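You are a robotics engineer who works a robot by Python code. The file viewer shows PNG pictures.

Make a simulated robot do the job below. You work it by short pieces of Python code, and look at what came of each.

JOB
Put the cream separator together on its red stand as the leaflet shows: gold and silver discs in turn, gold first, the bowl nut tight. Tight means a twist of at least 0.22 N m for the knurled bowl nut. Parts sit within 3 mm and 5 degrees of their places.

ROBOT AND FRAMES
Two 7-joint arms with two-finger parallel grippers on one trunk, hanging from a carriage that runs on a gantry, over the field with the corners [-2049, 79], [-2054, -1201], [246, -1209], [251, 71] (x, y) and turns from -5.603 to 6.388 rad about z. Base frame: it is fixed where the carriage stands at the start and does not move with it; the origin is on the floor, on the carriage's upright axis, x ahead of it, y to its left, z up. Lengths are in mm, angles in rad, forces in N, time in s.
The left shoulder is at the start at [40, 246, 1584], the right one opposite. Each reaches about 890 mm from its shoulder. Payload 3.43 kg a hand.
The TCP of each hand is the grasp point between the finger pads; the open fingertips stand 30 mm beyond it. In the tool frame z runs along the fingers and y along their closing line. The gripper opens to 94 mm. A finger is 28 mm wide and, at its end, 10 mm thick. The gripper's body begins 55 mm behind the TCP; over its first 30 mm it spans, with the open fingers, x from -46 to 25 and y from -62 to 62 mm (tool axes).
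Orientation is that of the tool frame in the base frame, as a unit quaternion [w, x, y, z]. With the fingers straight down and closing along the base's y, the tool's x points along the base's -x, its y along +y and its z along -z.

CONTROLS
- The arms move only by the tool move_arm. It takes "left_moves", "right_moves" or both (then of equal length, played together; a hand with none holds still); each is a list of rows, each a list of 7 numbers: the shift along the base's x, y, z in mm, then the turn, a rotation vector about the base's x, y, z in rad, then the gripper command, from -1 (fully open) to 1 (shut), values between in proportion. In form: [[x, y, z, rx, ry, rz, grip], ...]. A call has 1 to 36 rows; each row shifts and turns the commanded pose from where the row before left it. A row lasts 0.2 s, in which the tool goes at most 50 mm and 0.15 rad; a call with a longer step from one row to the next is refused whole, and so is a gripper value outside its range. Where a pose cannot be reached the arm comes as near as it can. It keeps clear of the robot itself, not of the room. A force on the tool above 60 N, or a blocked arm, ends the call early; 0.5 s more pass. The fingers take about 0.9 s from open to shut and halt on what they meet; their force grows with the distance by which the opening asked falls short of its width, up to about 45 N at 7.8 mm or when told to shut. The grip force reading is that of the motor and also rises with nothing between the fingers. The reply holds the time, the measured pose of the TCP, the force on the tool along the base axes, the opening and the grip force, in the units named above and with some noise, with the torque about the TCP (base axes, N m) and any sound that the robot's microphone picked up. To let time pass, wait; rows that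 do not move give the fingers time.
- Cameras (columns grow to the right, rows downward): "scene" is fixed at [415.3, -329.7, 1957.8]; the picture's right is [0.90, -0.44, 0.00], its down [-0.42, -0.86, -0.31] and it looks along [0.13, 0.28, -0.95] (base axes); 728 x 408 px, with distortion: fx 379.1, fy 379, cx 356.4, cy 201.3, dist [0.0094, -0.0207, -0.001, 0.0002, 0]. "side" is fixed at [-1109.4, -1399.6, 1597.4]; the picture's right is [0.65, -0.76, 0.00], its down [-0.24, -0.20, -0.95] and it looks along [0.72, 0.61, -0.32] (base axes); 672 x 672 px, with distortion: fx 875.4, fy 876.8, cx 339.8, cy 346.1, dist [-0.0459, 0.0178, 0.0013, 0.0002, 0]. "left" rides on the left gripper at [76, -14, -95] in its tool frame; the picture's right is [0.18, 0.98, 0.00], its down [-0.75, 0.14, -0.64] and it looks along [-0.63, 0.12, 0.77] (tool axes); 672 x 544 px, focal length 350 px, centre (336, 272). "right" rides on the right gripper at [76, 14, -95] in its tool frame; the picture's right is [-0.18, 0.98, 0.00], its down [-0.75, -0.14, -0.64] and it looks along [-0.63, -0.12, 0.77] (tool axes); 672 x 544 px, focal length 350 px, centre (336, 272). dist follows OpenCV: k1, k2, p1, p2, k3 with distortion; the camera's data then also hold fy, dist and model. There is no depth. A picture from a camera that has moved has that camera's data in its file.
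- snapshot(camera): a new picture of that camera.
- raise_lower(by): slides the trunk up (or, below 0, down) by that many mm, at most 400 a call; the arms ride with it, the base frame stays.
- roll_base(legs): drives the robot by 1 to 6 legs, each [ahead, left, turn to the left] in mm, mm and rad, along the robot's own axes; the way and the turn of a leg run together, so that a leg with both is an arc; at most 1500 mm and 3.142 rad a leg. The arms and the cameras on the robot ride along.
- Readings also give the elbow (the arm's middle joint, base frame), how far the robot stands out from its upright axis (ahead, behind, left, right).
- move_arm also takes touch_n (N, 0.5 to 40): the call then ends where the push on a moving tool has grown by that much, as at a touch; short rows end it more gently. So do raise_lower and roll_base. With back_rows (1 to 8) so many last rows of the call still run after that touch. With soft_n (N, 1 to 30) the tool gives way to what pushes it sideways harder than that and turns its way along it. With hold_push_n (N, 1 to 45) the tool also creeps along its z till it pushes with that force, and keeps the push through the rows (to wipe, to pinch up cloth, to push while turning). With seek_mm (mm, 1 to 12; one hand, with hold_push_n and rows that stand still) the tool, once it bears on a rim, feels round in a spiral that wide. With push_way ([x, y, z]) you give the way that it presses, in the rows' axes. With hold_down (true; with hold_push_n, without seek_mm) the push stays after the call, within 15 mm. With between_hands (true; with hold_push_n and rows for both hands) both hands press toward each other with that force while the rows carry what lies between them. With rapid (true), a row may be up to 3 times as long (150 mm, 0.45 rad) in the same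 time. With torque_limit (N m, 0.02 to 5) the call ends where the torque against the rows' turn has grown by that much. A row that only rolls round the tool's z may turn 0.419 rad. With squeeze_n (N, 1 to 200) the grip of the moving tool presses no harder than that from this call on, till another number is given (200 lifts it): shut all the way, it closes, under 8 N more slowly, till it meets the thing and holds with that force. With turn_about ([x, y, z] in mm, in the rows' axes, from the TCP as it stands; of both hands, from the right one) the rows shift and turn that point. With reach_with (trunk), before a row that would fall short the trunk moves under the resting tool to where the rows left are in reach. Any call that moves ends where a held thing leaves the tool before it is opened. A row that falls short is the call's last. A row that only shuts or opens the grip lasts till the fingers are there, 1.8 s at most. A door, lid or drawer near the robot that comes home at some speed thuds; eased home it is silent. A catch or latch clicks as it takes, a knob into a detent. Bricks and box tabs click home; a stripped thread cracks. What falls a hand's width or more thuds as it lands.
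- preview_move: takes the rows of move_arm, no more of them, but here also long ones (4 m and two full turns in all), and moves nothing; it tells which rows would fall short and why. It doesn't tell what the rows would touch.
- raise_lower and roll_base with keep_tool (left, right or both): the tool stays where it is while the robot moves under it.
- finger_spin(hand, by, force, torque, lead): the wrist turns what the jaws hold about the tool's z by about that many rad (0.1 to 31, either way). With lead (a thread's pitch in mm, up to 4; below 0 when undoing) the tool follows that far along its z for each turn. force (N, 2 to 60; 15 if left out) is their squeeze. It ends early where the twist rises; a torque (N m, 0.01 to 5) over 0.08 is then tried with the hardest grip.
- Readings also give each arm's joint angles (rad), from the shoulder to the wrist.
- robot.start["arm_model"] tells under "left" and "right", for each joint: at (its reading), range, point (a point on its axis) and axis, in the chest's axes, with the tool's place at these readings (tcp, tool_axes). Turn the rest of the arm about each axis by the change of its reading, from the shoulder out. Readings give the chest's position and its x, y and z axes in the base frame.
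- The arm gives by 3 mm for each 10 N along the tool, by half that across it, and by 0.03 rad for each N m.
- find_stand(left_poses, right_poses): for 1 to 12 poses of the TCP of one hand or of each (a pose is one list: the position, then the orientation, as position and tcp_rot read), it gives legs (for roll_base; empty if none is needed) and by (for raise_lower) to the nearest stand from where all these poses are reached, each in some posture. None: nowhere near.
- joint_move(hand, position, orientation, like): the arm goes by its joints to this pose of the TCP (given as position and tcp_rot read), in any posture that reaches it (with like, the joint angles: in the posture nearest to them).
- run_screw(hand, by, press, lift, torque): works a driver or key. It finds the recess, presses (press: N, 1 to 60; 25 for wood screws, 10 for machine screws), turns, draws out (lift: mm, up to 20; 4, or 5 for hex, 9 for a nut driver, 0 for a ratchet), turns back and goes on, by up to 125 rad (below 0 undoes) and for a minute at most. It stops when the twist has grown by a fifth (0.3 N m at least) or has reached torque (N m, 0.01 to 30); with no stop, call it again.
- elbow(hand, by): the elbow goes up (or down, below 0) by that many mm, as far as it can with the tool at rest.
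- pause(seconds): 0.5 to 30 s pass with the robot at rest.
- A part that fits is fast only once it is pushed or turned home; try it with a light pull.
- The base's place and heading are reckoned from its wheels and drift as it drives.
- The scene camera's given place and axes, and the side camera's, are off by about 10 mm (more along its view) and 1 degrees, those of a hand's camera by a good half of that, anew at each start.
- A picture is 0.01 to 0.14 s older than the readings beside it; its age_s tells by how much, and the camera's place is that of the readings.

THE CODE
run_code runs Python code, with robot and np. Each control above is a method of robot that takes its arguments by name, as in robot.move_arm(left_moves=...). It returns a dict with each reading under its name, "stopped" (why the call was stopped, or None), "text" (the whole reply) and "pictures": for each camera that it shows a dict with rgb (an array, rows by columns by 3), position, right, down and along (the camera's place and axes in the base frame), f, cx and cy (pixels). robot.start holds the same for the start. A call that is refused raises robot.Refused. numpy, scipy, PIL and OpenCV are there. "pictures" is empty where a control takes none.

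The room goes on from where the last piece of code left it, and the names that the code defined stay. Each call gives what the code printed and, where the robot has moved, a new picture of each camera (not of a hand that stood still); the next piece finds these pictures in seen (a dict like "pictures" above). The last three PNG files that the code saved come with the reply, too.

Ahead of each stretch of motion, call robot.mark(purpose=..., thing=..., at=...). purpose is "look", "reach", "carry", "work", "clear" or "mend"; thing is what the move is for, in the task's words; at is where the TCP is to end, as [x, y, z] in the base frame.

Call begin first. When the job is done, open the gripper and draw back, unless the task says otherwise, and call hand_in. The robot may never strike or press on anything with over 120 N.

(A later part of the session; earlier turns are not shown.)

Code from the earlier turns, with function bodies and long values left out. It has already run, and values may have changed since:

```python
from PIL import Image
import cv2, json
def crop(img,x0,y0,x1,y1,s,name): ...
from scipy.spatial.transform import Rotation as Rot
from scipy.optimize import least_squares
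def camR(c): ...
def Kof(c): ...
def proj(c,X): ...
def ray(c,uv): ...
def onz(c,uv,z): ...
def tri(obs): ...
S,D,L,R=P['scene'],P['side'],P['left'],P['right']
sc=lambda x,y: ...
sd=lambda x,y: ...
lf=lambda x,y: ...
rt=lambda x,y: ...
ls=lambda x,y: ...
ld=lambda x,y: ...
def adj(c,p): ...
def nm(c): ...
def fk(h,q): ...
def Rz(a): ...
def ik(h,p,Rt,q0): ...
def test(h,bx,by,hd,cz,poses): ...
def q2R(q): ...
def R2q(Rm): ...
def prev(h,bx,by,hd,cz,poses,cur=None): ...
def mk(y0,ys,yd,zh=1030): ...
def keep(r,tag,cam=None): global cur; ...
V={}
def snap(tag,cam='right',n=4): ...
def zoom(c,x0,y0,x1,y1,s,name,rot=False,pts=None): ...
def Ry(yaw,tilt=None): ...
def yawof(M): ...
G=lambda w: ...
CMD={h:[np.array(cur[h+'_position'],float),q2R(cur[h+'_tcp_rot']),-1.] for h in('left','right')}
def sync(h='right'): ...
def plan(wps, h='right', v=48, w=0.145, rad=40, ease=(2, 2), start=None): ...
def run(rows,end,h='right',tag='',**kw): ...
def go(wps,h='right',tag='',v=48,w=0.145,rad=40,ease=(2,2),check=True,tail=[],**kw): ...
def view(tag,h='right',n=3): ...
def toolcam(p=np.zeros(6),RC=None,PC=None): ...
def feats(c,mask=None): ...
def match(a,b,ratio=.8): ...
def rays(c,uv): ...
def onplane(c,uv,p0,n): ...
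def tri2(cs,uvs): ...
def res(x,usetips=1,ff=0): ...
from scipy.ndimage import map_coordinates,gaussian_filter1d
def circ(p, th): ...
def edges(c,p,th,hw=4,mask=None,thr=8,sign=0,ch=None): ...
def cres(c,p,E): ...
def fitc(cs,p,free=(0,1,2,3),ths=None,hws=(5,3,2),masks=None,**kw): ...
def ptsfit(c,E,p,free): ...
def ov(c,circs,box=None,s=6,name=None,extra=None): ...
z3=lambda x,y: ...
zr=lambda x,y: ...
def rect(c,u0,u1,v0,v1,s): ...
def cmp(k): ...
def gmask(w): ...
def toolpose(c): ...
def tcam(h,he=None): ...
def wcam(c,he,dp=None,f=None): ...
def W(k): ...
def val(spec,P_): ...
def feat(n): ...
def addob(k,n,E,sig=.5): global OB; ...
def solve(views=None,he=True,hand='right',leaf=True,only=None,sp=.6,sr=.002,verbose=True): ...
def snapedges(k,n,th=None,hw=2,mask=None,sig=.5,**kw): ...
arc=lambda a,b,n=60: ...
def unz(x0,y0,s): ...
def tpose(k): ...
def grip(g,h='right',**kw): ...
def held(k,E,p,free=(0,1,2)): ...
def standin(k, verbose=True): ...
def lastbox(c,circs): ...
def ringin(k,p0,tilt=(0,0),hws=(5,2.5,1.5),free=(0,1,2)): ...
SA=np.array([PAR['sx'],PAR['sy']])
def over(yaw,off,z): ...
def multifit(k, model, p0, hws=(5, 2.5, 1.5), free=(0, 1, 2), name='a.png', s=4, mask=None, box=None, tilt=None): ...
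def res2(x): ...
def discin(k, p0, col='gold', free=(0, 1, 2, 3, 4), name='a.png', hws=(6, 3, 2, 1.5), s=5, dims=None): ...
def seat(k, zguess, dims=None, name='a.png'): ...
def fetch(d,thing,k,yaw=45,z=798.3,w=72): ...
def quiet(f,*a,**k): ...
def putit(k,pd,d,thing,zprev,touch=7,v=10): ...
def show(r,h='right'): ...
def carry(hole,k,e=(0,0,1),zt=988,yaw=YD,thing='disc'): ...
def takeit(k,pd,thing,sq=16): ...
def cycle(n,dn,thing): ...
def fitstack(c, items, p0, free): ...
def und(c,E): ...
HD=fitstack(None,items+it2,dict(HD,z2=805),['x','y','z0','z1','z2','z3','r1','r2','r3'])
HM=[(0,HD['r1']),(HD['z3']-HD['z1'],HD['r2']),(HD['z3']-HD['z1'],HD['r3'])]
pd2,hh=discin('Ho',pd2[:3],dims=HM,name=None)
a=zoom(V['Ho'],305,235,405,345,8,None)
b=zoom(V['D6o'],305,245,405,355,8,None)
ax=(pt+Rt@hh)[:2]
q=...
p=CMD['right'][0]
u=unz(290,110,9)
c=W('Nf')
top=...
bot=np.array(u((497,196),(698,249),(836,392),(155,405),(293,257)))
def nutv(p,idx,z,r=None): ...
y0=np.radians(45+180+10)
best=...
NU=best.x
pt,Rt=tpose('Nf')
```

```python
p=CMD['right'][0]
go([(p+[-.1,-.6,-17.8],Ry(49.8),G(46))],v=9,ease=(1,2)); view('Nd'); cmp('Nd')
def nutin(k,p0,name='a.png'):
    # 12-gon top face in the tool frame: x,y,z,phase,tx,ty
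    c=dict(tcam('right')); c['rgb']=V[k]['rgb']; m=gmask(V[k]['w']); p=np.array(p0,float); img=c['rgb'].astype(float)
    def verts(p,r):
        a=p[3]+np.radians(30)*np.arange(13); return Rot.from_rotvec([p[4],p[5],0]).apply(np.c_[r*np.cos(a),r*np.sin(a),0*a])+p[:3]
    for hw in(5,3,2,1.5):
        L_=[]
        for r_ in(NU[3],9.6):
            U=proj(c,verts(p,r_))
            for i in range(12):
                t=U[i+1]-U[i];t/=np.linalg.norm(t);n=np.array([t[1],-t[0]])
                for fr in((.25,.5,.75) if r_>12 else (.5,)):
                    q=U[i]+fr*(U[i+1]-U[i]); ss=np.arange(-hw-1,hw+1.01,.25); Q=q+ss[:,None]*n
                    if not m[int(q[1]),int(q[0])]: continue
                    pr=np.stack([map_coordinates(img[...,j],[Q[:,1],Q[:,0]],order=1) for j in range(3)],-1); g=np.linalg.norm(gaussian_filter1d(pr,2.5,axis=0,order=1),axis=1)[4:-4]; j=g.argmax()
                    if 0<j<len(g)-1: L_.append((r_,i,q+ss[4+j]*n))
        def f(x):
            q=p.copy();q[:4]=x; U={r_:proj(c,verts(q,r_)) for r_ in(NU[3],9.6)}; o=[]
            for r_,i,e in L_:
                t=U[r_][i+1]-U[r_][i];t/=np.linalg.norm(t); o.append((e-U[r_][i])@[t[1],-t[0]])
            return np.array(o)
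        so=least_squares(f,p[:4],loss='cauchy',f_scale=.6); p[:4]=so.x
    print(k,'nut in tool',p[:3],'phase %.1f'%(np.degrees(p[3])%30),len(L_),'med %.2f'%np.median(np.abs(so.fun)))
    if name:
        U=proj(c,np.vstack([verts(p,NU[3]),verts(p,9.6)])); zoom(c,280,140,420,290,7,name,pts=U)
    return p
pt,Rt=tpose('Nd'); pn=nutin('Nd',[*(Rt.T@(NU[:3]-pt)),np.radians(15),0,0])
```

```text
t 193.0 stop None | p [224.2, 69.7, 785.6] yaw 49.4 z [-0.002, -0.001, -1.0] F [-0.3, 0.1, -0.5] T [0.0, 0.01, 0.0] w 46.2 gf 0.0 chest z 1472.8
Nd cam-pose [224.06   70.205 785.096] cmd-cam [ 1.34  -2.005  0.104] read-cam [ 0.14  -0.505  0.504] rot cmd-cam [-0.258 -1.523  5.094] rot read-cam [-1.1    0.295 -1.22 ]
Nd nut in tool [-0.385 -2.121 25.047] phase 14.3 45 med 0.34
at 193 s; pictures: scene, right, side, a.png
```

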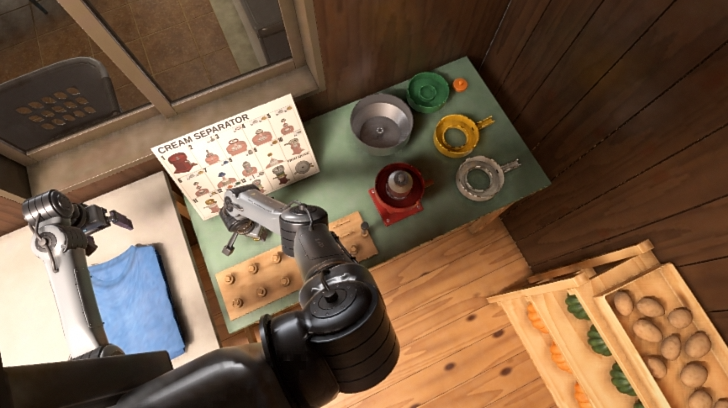

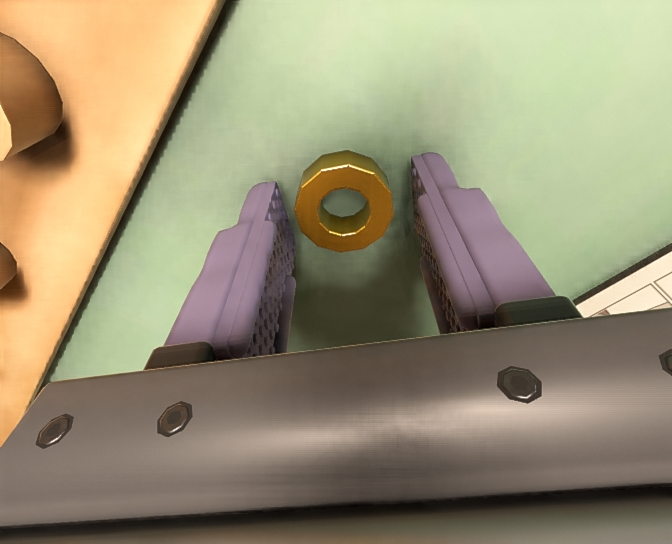

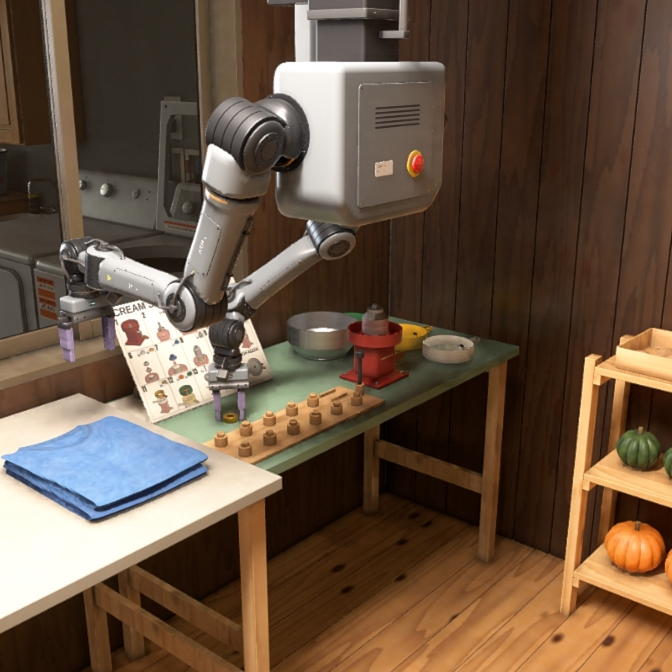

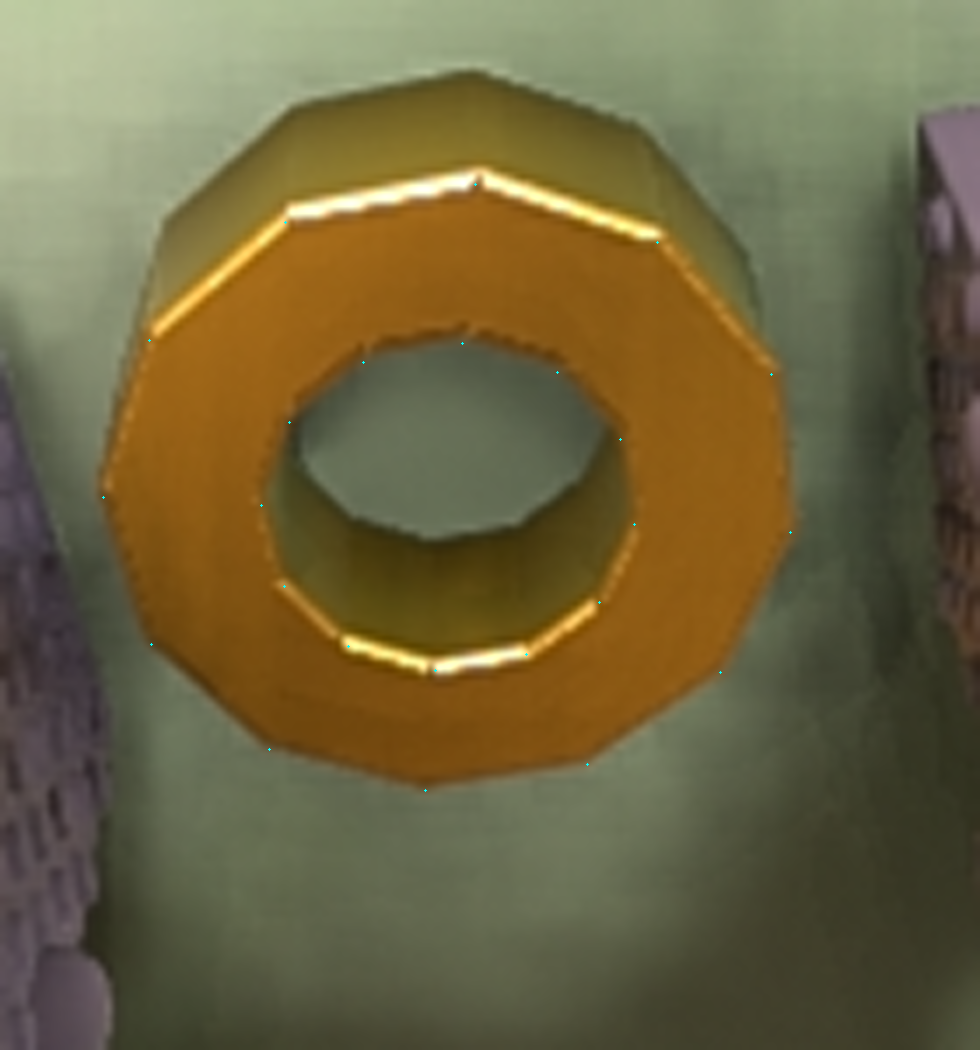

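```python
grip(1,squeeze_n=20); view('Ng'); pn=nutin('Ng',[0,-.3,24.5,np.radians(15),0,0],name=None)
p=CMD['right'][0]; YN=185
tgt=np.array([SA[0],SA[1],1003])
wps=[(p+[5,-5,70],Ry(55)),((480,25,1020),Ry(125)),((tgt[0],tgt[1],1030),Ry(YN)),(tgt,None)]
rows,_=plan(wps,rad=[40,70,18],v=47,ease=(2,3)); print(len(rows),robot.preview_move(right_moves=rows)['text'])
robot.mark(purpose='carry',thing='bowl nut',at=[SA[0],SA[1],995])
go(wps,rad=[40,70,18],v=47,ease=(2,3)); view('Nh'); cmp('Nh'); print(cur['right_elbow'],cur['right_joint angles'],[l for l in cur['text'].split('\n') if 'allow' in l])
pn=nutin('Nh',pn); q=standin('Nh')
ph=multifit('Nh',[(0,HD['r1'],[(-100,100)],dict(thr=4)),(24.3,HD['r2'],[(-80,80)],dict(thr=3))],[*q[:2],922.8],name='b.png',hws=(3,2,1.5))
```

```text
t 194.2 stop None | p [224.3, 69.6, 785.5] yaw 50.2 z [-0.004, 0.003, -1.0] F [0.1, 0.9, -0.7] T [0.03, 0.01, -0.02] w 34.4 gf 17.4 chest z 1472.8
Ng nut in tool [-0.619 -0.341 25.573] phase 15.3 31 med 0.31
21 every row is in reach
t 198.8 stop None | p [690.4, -16.0, 1002.3] yaw -175.3 z [-0.004, 0.002, -1.0] F [-0.2, 0.8, -0.8] T [-0.01, -0.03, 0.06] w 34.4 gf 17.3 chest z 1472.2
Nh cam-pose [ 690.76   -15.426 1002.2  ] cmd-cam [0.545 0.418 0.8  ] read-cam [-0.36  -0.574  0.1  ] rot cmd-cam [-1.88  -4.537  4.181] rot read-cam [-0.059 -0.452 -1.049]
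[726.5, -256.7, 1412.0] [0.799, 1.391, -1.326, 1.573, -1.047, -0.122, 0.068] ["right joints allow a turn about the tool's z of: [2.967, -2.967]"]
Nh nut in tool [-0.804 -0.485 26.402] phase 15.7 32 med 0.55
circle [689.831 -14.691 891.091  75.082] n [91] med 0.07
Nh rim in tool [ -0.38   -0.558 111.113] pose [ 690.76   -15.426 1002.2  ] -> true tcp [ 692.097  -15.693 1003.42 ]
Nh fit [689.2   -15.166 921.458] in tool [-1.181 -0.206 80.749] n [58, 47] res [0.02, -0.11] med 0.13
at 199 s; pictures: scene, right, side, a.png, b.png
```

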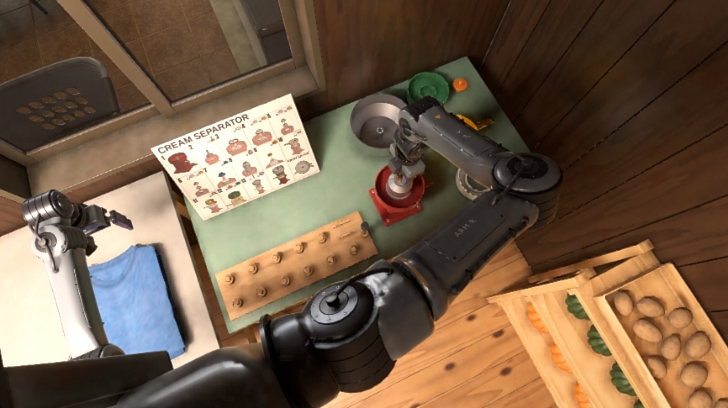

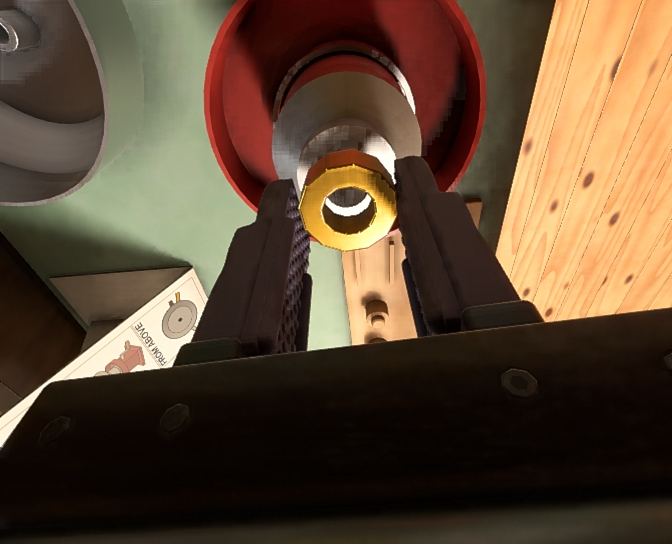

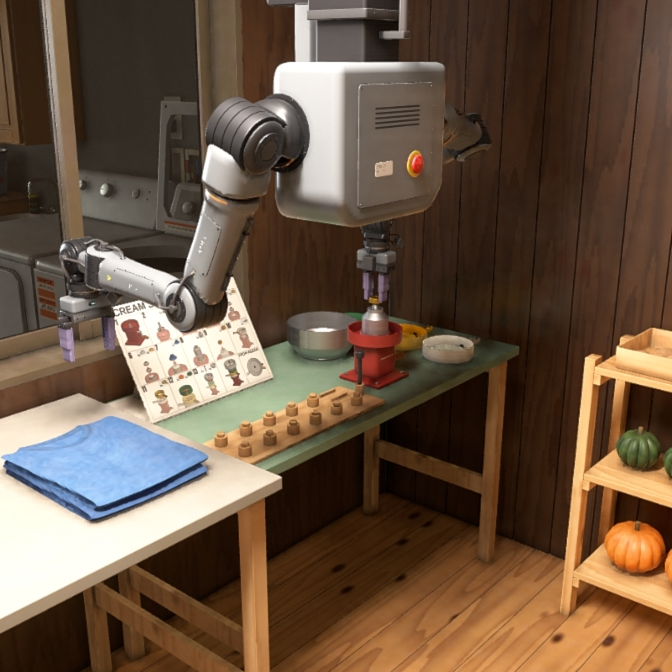

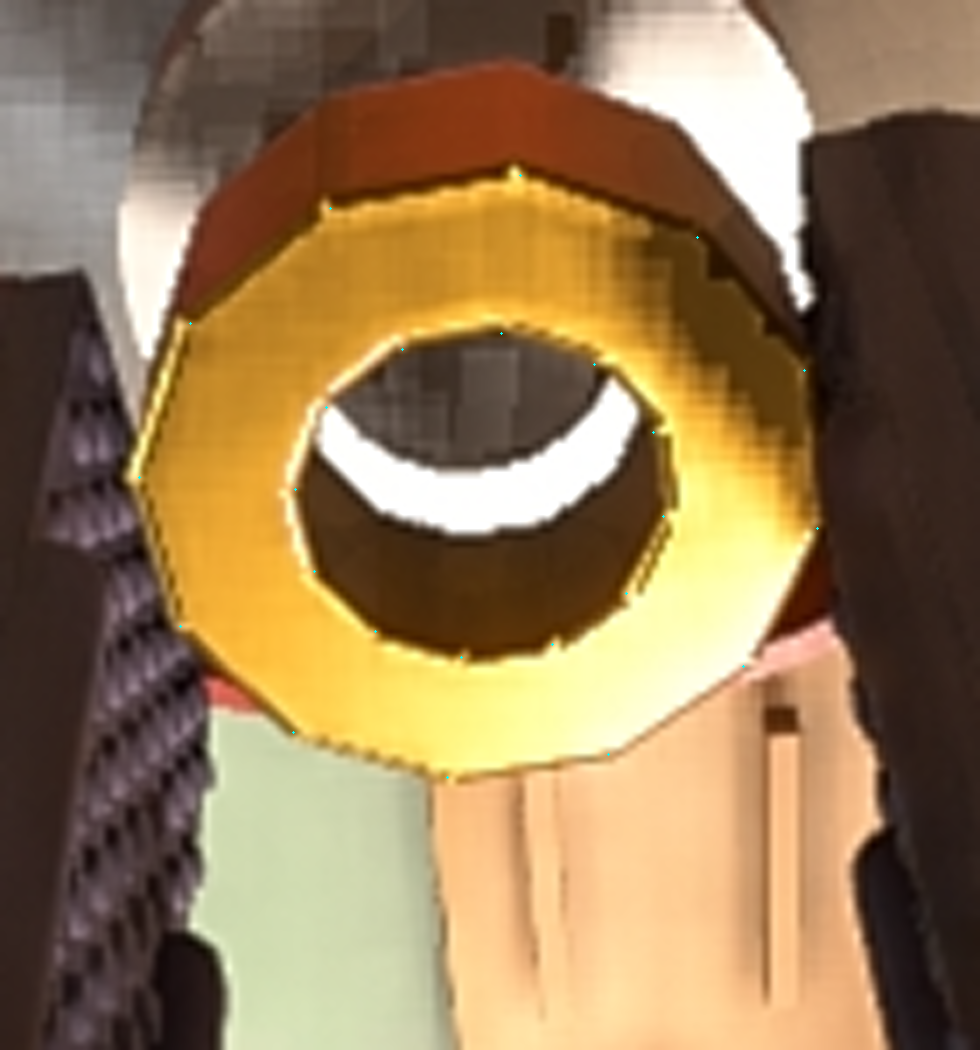

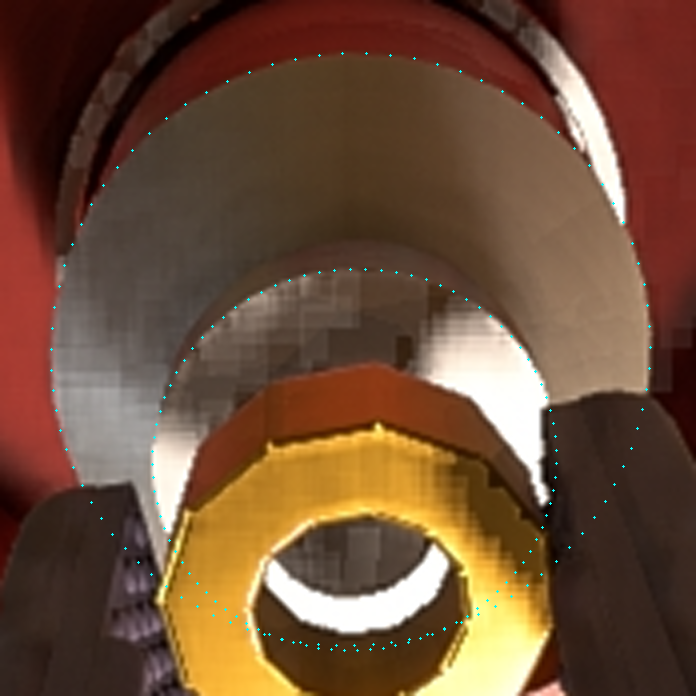

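```python
p=CMD['right'][0]+[-.3,0,0]
r=go([((p[0],p[1],982),None)],v=3,ease=(0,0),touch_n=5); view('N1'); q=standin('N1'); pn=nutin('N1',pn); print(cur['text'])
```

```text
t 200.5 stop stopped in row 6 (right hand): the force on the tool changed by as much as was asked; the commanded pose now lies on the row's line, as far along as the tool got | p [691.2, -16.2, 991.1] yaw -174.8 z [-0.004, 0.004, -1.0] F [0.1, -0.1, 0.7] T [-0.05, 0.0, -0.01] w 34.4 gf 17.2 chest z 1472.2
circle [689.643 -14.946 891.673  75.082] n [87] med 0.06
N1 rim in tool [-0.279 -0.338 99.252] pose [690.37  -15.53  990.921] -> true tcp [691.896 -15.541 991.56 ]
N1 nut in tool [-0.584 -0.37  25.701] phase 15.5 28 med 0.24
time: 200.5
left_position: [-92.0, 162.5, 1012.4]
left_tcp_rot: [-0.001, 0.713, -0.701, 0.0]
left_force: [0.4, 0.4, 0.9]
left_wrist_torque: [0.01, 0.03, -0.01]
left_gripper_width: 93.8
left_grasp_force: 0.1
left_joint angles: [0.349, -0.007, -0.023, 1.414, 0.005, -1.763, 0.019]
left_elbow: [-91.2, -198.4, 1165.1]
right_position: [691.2, -16.2, 991.1]
right_tcp_rot: [-0.002, 0.999, 0.045, -0.002]
right_force: [0.1, -0.1, 0.7]
right_wrist_torque: [-0.05, 0.0, -0.01]
right_gripper_width: 34.4
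right_grasp_force: 17.2
right_joint angles: [0.784, 1.37, -1.333, 1.546, -1.026, -0.124, 0.049]
right_elbow: [723.7, -259.7, 1406.2]
right joints allow a turn about the tool's z of: [2.967, -2.967]
trunk travel left (down, up): [-625.0, 156.0]
robot x, y, heading: [153.5, -375.0, 1.585]
stands out: [592.0, 94.0, 304.0, 649.0]
chest position: [152.8, -379.5, 1472.2]
chest axes: [[-0.0177, 0.9998, 0.0001], [-0.9998, -0.0177, 0.0], [0.0, -0.0001, 1.0]]
stopped in row 6 (right hand): the force on the tool changed by as much as was asked; the commanded pose now lies on the row's line, as far along as the tool got
at 201 s; pictures: scene, right, side, a.png
```

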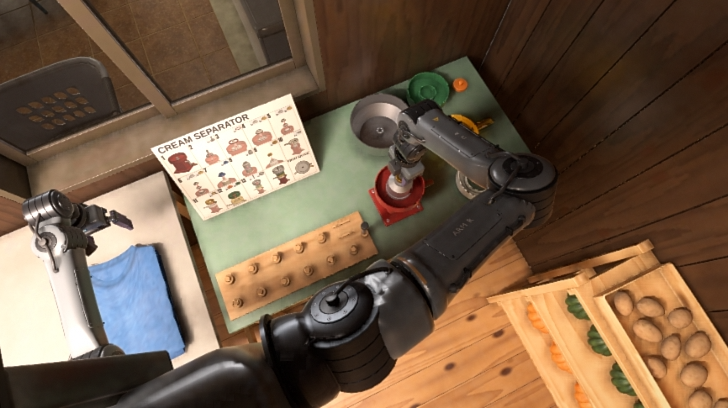

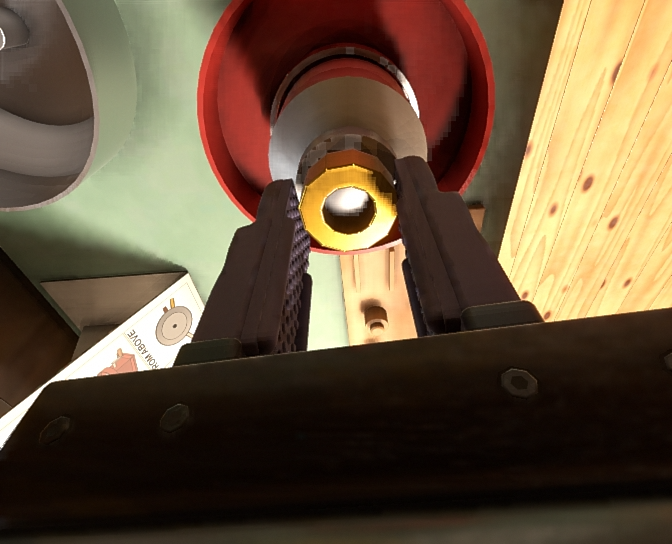

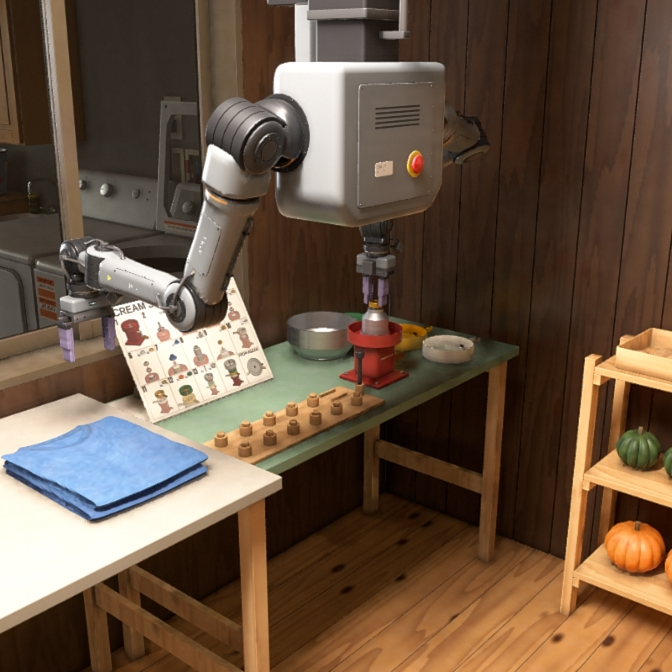

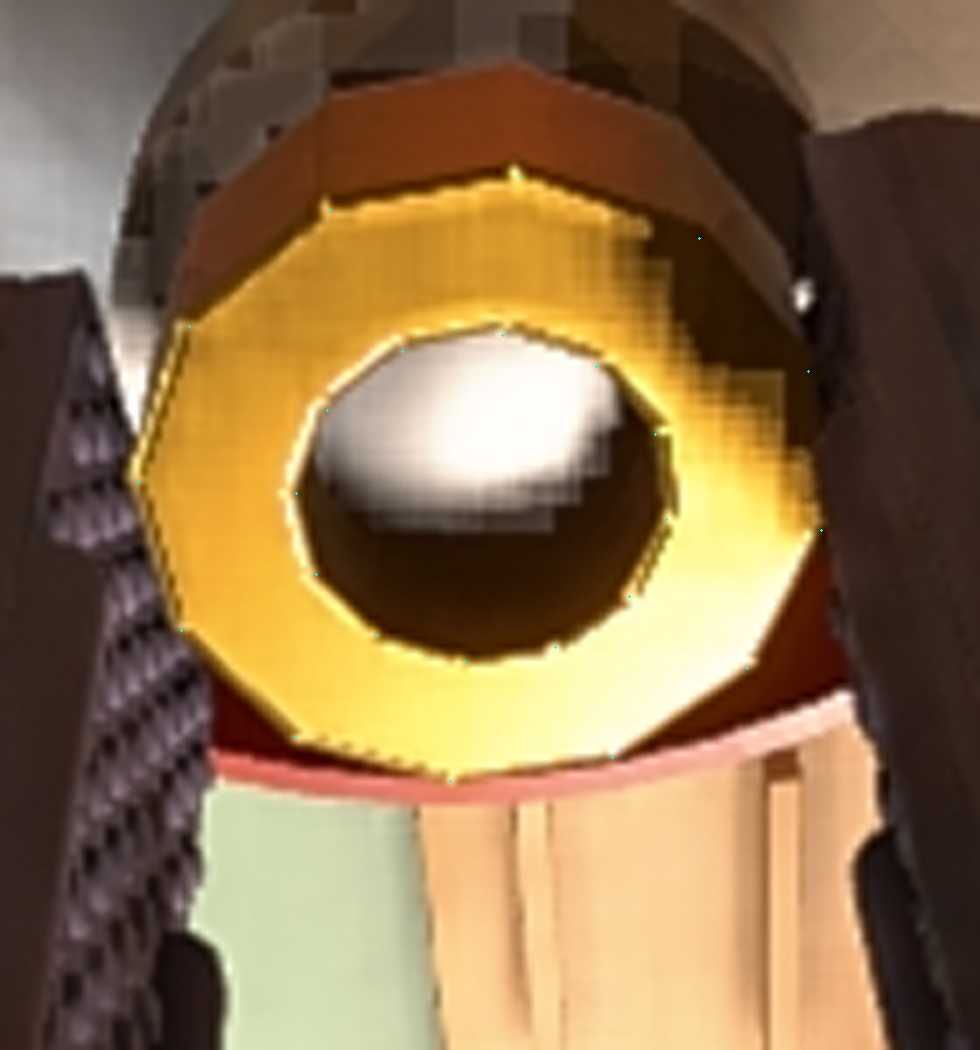

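```python
robot.mark(purpose='work',thing='bowl nut',at=[691,-15.5,984])
rows=[[0,0,0,0,0,-a,1] for a in (.15,.25,.3,.3,.3,.3,.3,.3,.3,.2)]
r=robot.move_arm(right_moves=rows,hold_push_n=5,torque_limit=0.2); keep(r,''); sync(); show(r); print(r['right_joint angles'])
view('N2'); q=standin('N2'); pn=nutin('N2',pn)
```

```text
t 203.2 stop None | p [690.5, -15.0, 989.7] yaw 30.0 z [0.003, 0.003, -1.0] F [0.7, 1.2, 2.1] T [0.18, 0.09, -0.04] w 34.4 gf 17.1 chest z 1472.2
[0.557, 1.351, -1.056, 1.538, -1.077, -0.176, 2.723]
circle [690.713 -15.122 891.843  75.082] n [87] med 0.11
N2 rim in tool [ 0.3  -0.4  98.35] pose [690.414 -14.774 990.194] -> true tcp [690.87  -14.61  990.662]
N2 nut in tool [-0.139 -0.347 24.584] phase 15.4 34 med 0.29
at 203 s; pictures: scene, right, side, a.png
```

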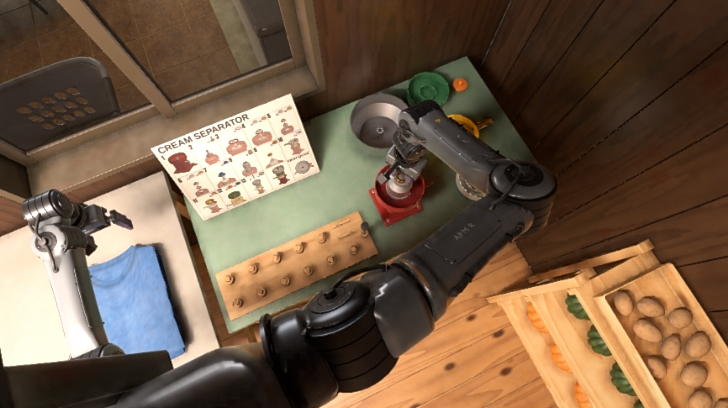

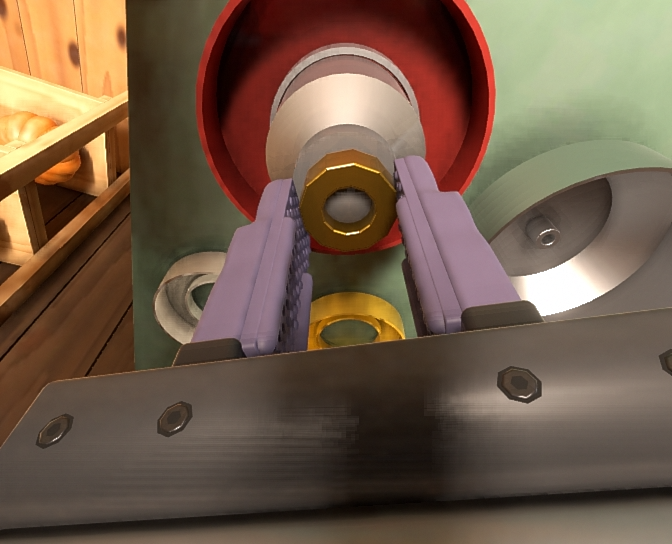

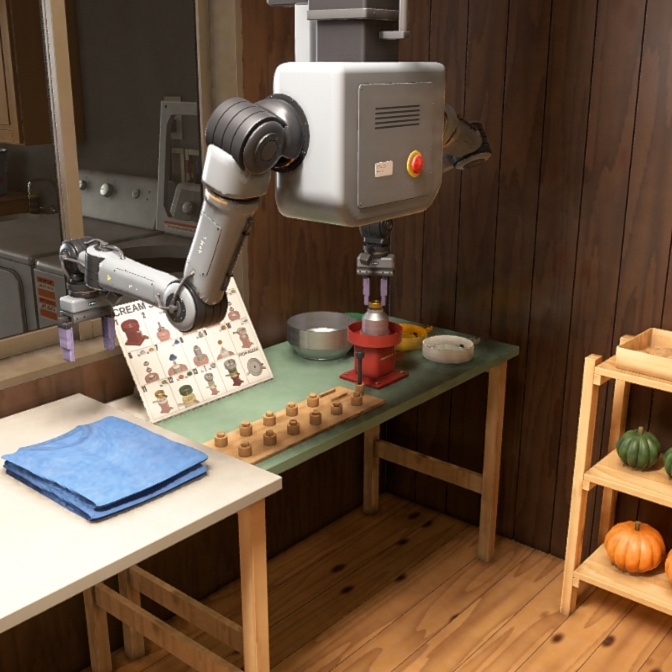

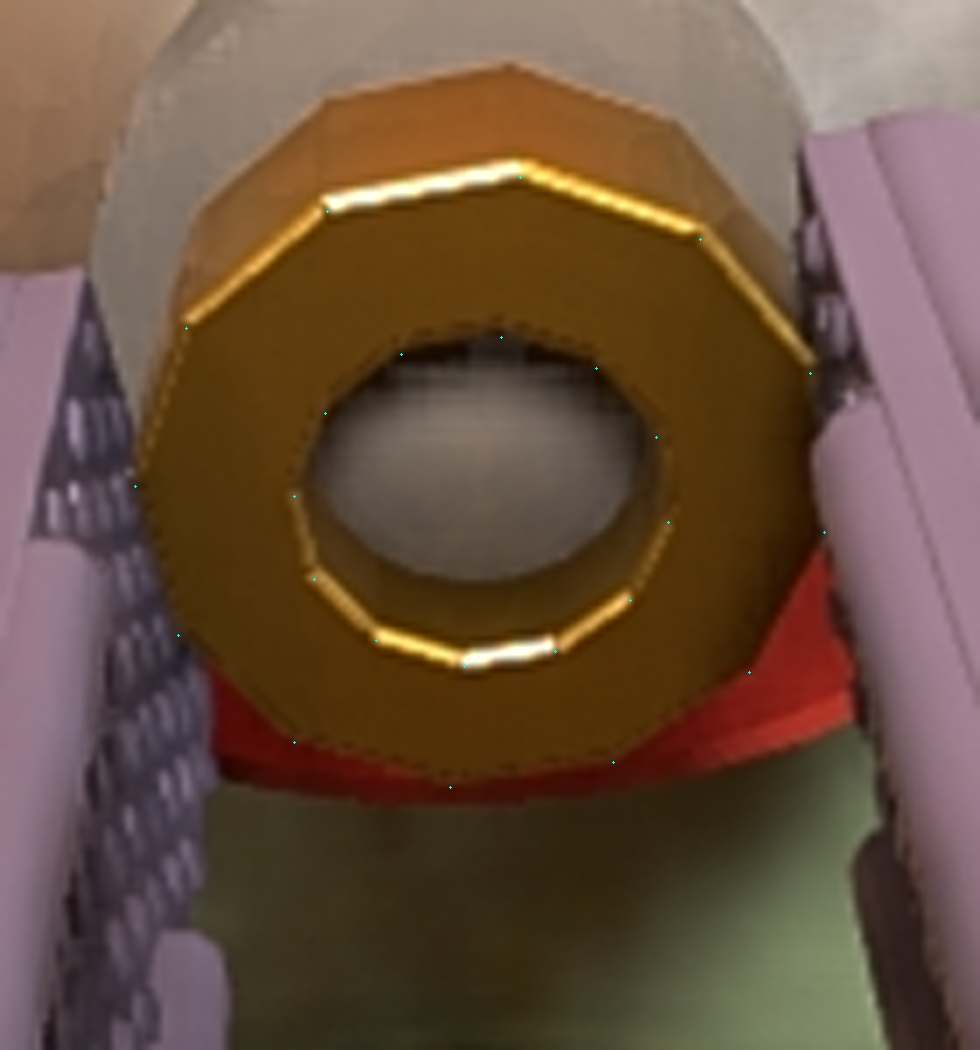

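```python
r=robot.finger_spin(hand='right',by=27,force=18,torque=0.35,lead=2); keep(r,''); sync(); CMD['right'][2]=G(r['right_gripper_width']); print(r['text'])
view('N3'); q=standin('N3'); zoom(V['N3'],250,60,450,290,5,'a.png')
```

```text
time: 262.9
left_position: [-91.4, 162.6, 1012.7]
left_tcp_rot: [-0.001, 0.713, -0.701, 0.0]
left_force: [0.2, 0.4, -0.5]
left_mean force: [-0.02, -0.24, 0.09]
left_wrist_torque: [-0.01, -0.02, 0.0]
left_gripper_width: 93.8
left_grasp_force: 0.1
left_joint angles: [0.349, -0.007, -0.023, 1.415, 0.005, -1.765, 0.019]
left_elbow: [-91.2, -198.4, 1165.1]
right_position: [691.4, -14.0, 986.4]
right_tcp_rot: [-0.008, -0.261, 0.965, 0.001]
right_force: [0.5, 0.2, 0.1]
right_mean force: [-0.15, 0.15, -0.17]
right_wrist_torque: [-0.01, 0.02, -0.01]
right_gripper_width: 52.5
right_grasp_force: 0.0
right_joint angles: [0.138, 1.213, -0.44, 1.473, -1.248, -0.312, 2.585]
right_elbow: [710.1, -281.8, 1344.4]
trunk travel left (down, up): [-625.0, 156.0]
robot x, y, heading: [153.4, -375.0, 1.585]
stands out: [592.0, 94.0, 304.0, 629.0]
chest position: [153.1, -379.1, 1472.0]
chest axes: [[-0.0178, 0.9998, 0.0], [-0.9998, -0.0178, 0.0], [0.0, 0.0, 1.0]]
fingers rolled: 15.708
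strokes: 6
circle [691.003 -13.789 892.591  75.082] n [78] med 0.08
N3 rim in tool [-1.449 -0.249 93.288] pose [690.913 -14.055 985.891] -> true tcp [691.078 -15.224 985.611]
at 263 s; pictures: scene, right, side, a.png
```

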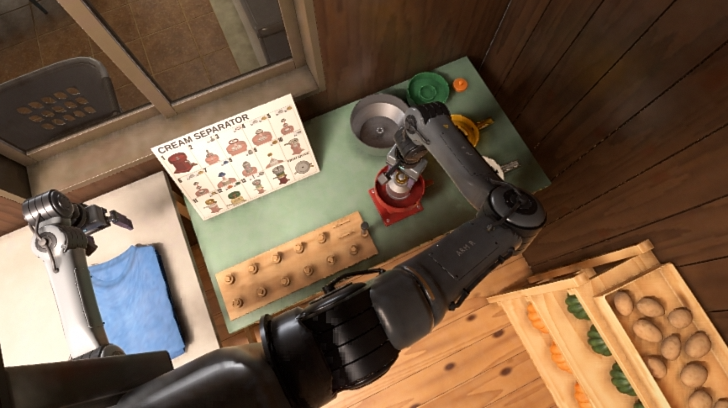

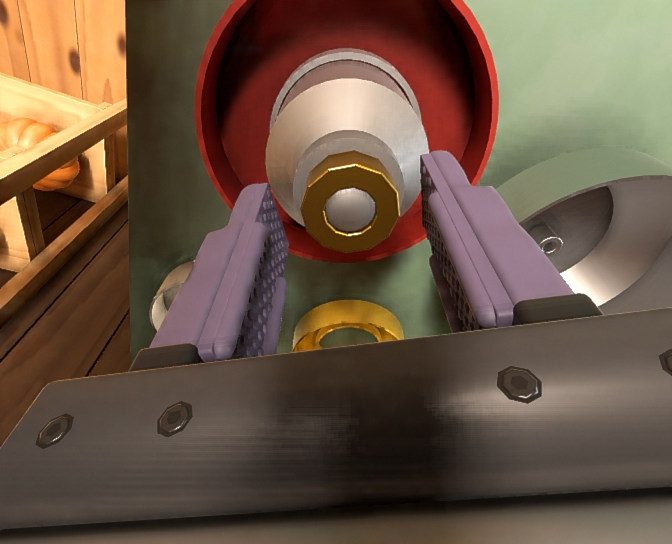

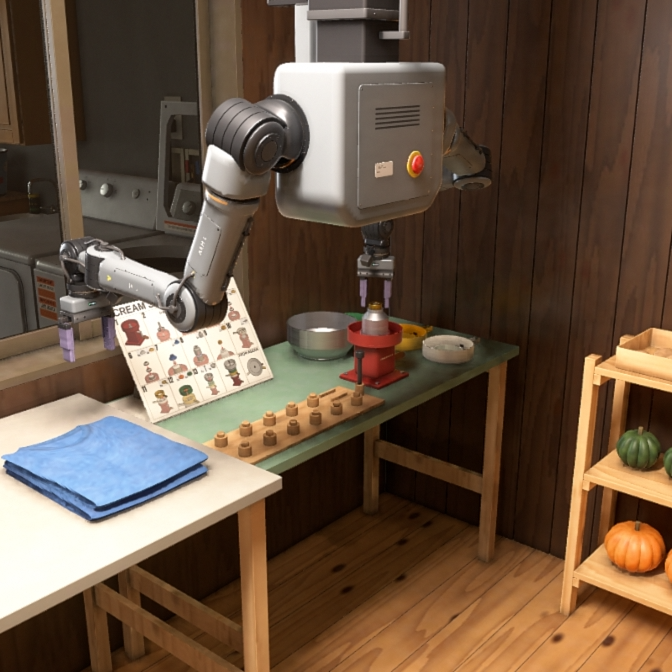

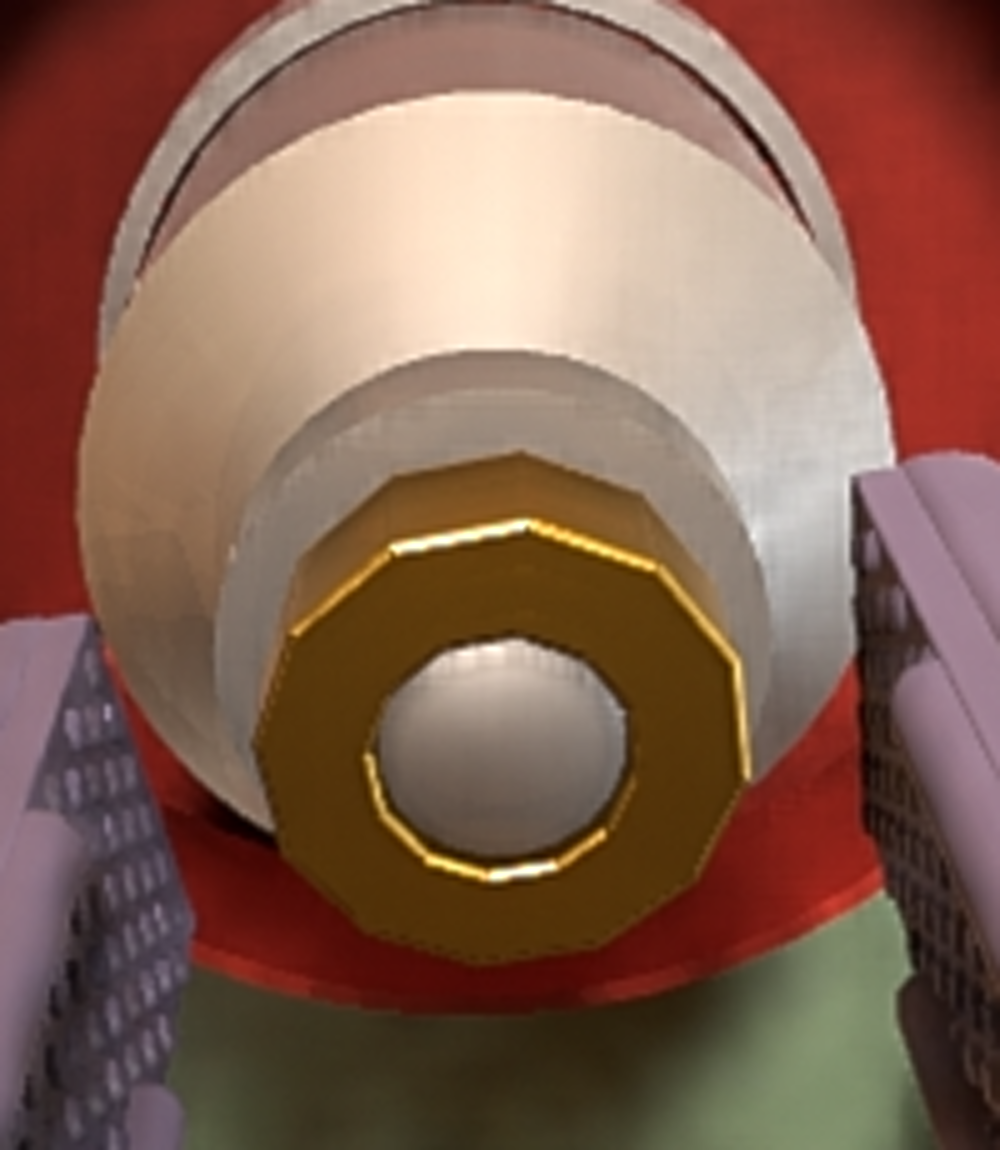

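```python
pn=nutin('N3',pn,name=None)
r=robot.finger_spin(hand='right',by=10,force=18,torque=0.35,lead=2); keep(r,''); sync(); CMD['right'][2]=G(r['right_gripper_width']); show(r); print(r['right_joint angles'])
view('N4'); q=standin('N4'); zoom(V['N4'],250,60,450,290,5,'b.png')
```

```text
N3 nut in tool [-0.237  0.016 24.065] phase 14.2 48 med 0.31
t 287.1 stop the twist at the wrist rose to the torque asked for | p [691.2, -13.8, 985.9] yaw -148.8 z [-0.014, 0.006, -1.0] F [0.3, -0.5, -0.1] T [-0.01, -0.02, -0.01] w 52.6 gf 0.1 chest z 1472.0
   >> fingers rolled: 0.82
   >> strokes: 2
   >> stopped: the twist at the wrist rose to the torque asked for
[0.358, 1.312, -0.801, 1.508, -1.119, -0.201, -0.496]
circle [690.069 -13.936 892.483  75.082] n [78] med 0.09
N4 rim in tool [-0.017  0.371 92.814] pose [691.256 -14.293 985.289] -> true tcp [692.354 -15.315 985.118]
at 287 s; pictures: scene, right, side, b.png
```

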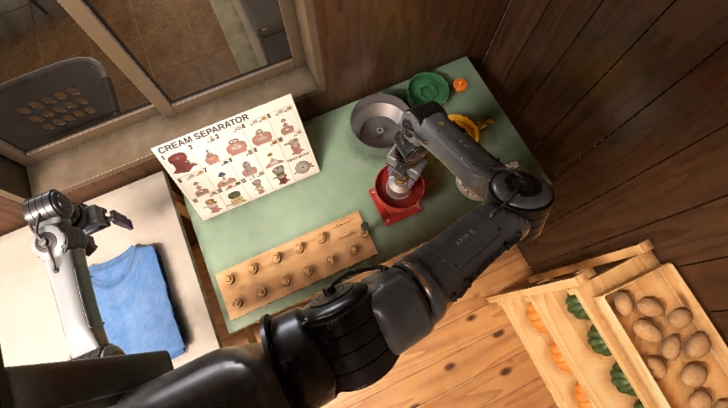

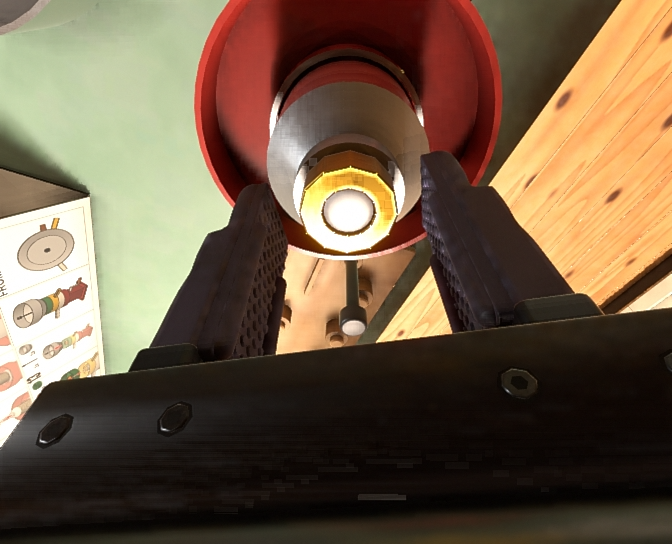

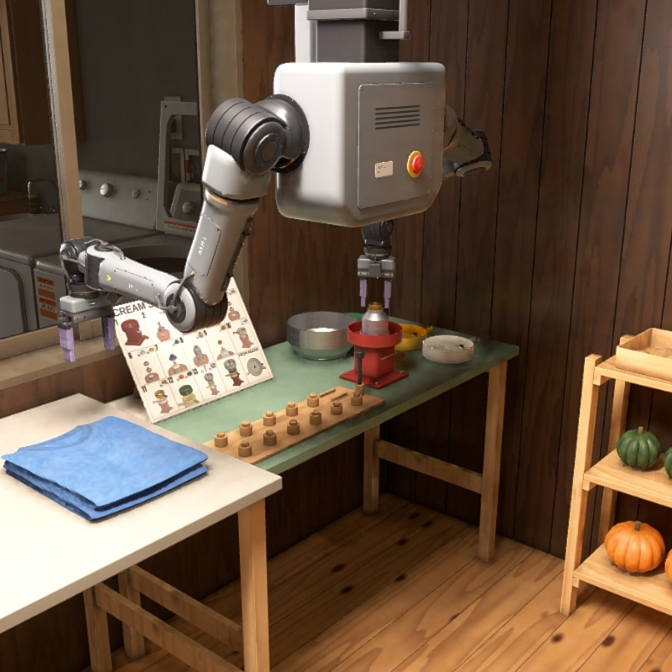

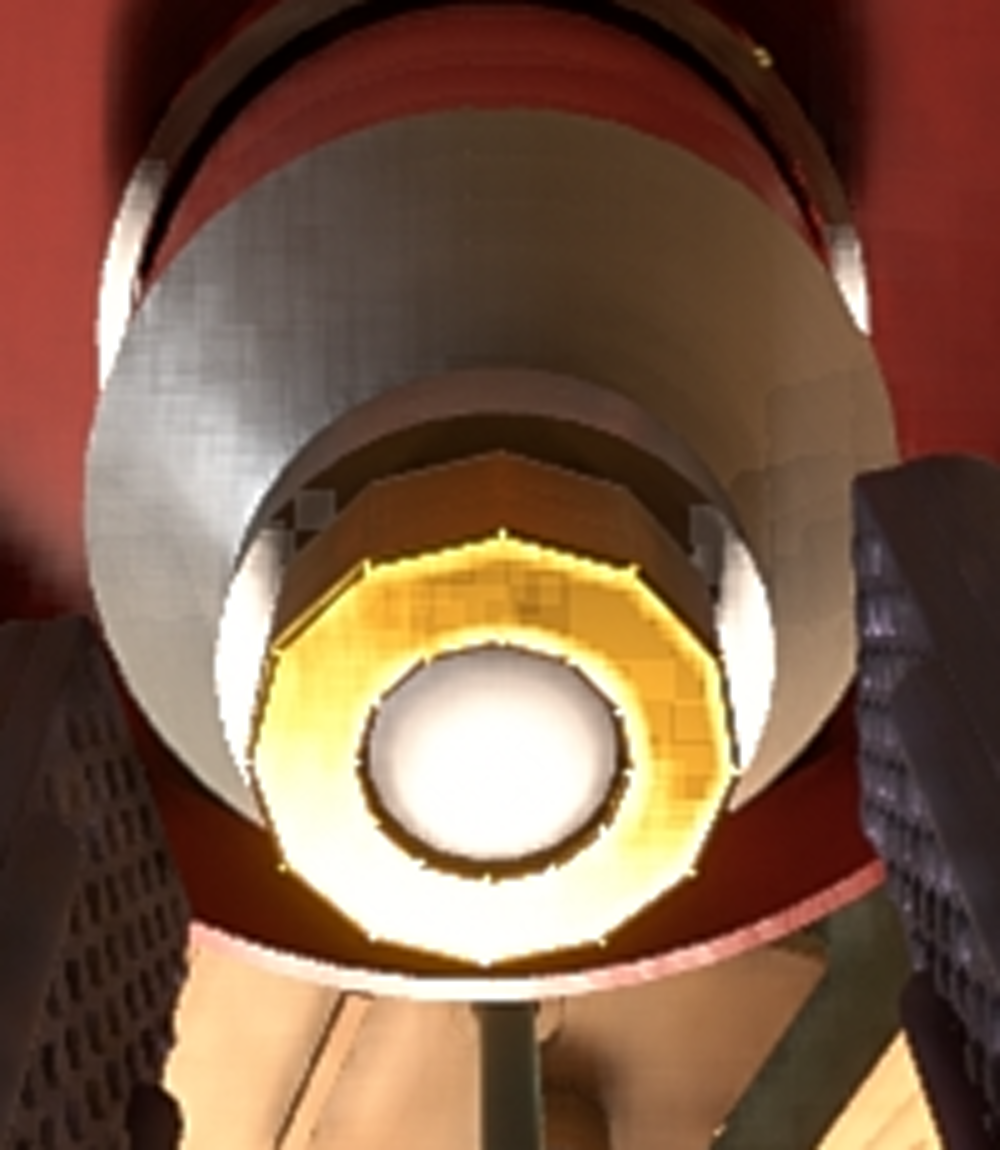

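```python
u=unz(250,60,5)
for k,top,bot,ht in [('N4',u((503,533),(636,568),(718,658),(738,770),(695,872),(603,942),(486,962),(373,938),(281,867),(250,763),(275,653),(366,566)),u((501,450),(626,485),(372,482)),u((505,412),(300,500),(215,660),(700,490),(776,660),(750,780))),
                     ('N3',u((526,519),(661,563),(740,660),(752,778),(698,878),(598,946),(480,966),(366,933),(280,853),(254,743),(290,632),(391,546)),u((521,451),(643,493),(397,481)),u((510,390),(300,460),(215,640),(700,480),(772,640)))]:
    c=W(k); y0=np.radians(yawof(tpose(k)[1])+180+10)
    f=lambda p:np.r_[(proj(c,nutv([p[0],p[1],0,NU[3],p[3]],np.arange(12),p[2]))-top).ravel(),(proj(c,nutv([p[0],p[1],0,NU[3],p[3]],[0,1,11],p[4]))-bot).ravel()]
    s=least_squares(f,[691,-14,960,y0,947.5]); hp=ptsfit(c,ht,[s.x[0],s.x[1],947,HD['r2']],(0,1,2))
    print(k,'nut',s.x[:3],'bottom',s.x[4],'rms',np.sqrt(np.mean(s.fun**2)),'hood top',hp)
snap('d3','side',8); zoom(V['d3'],345,285,405,345,14,'a.png')
```

```text
N4 nut [690.193 -14.03  960.538] bottom 946.8119181537622 rms 0.39112045754149594 hood top [689.496 -14.759 948.292  21.641]
N3 nut [689.842 -14.091 962.582] bottom 950.6999451313851 rms 0.3559003095685785 hood top [690.975 -14.176 946.691  21.641]
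at 287 s; pictures: a.png
```

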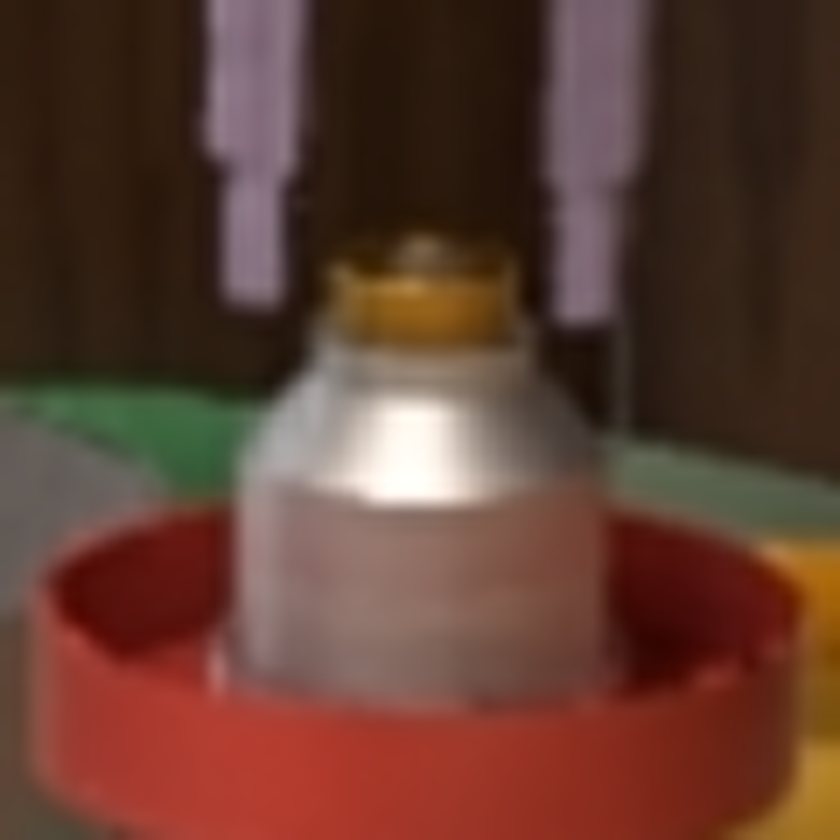

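```python
a=zoom(V['r8'],465,205,655,335,6,None); b=zoom(V['r7'],510,180,672,320,6,None)
H_=max(a.shape[0],b.shape[0]); pad=lambda im,H_:np.pad(im,((0,H_-im.shape[0]),(0,0),(0,0)))
Image.fromarray(a).save('a.png'); Image.fromarray(b).save('b.png')
a=zoom(L,215,280,385,385,8,None); Image.fromarray(a).save('c.png')
```

```text
at 287 s; pictures: a.png, b.png, c.png
```

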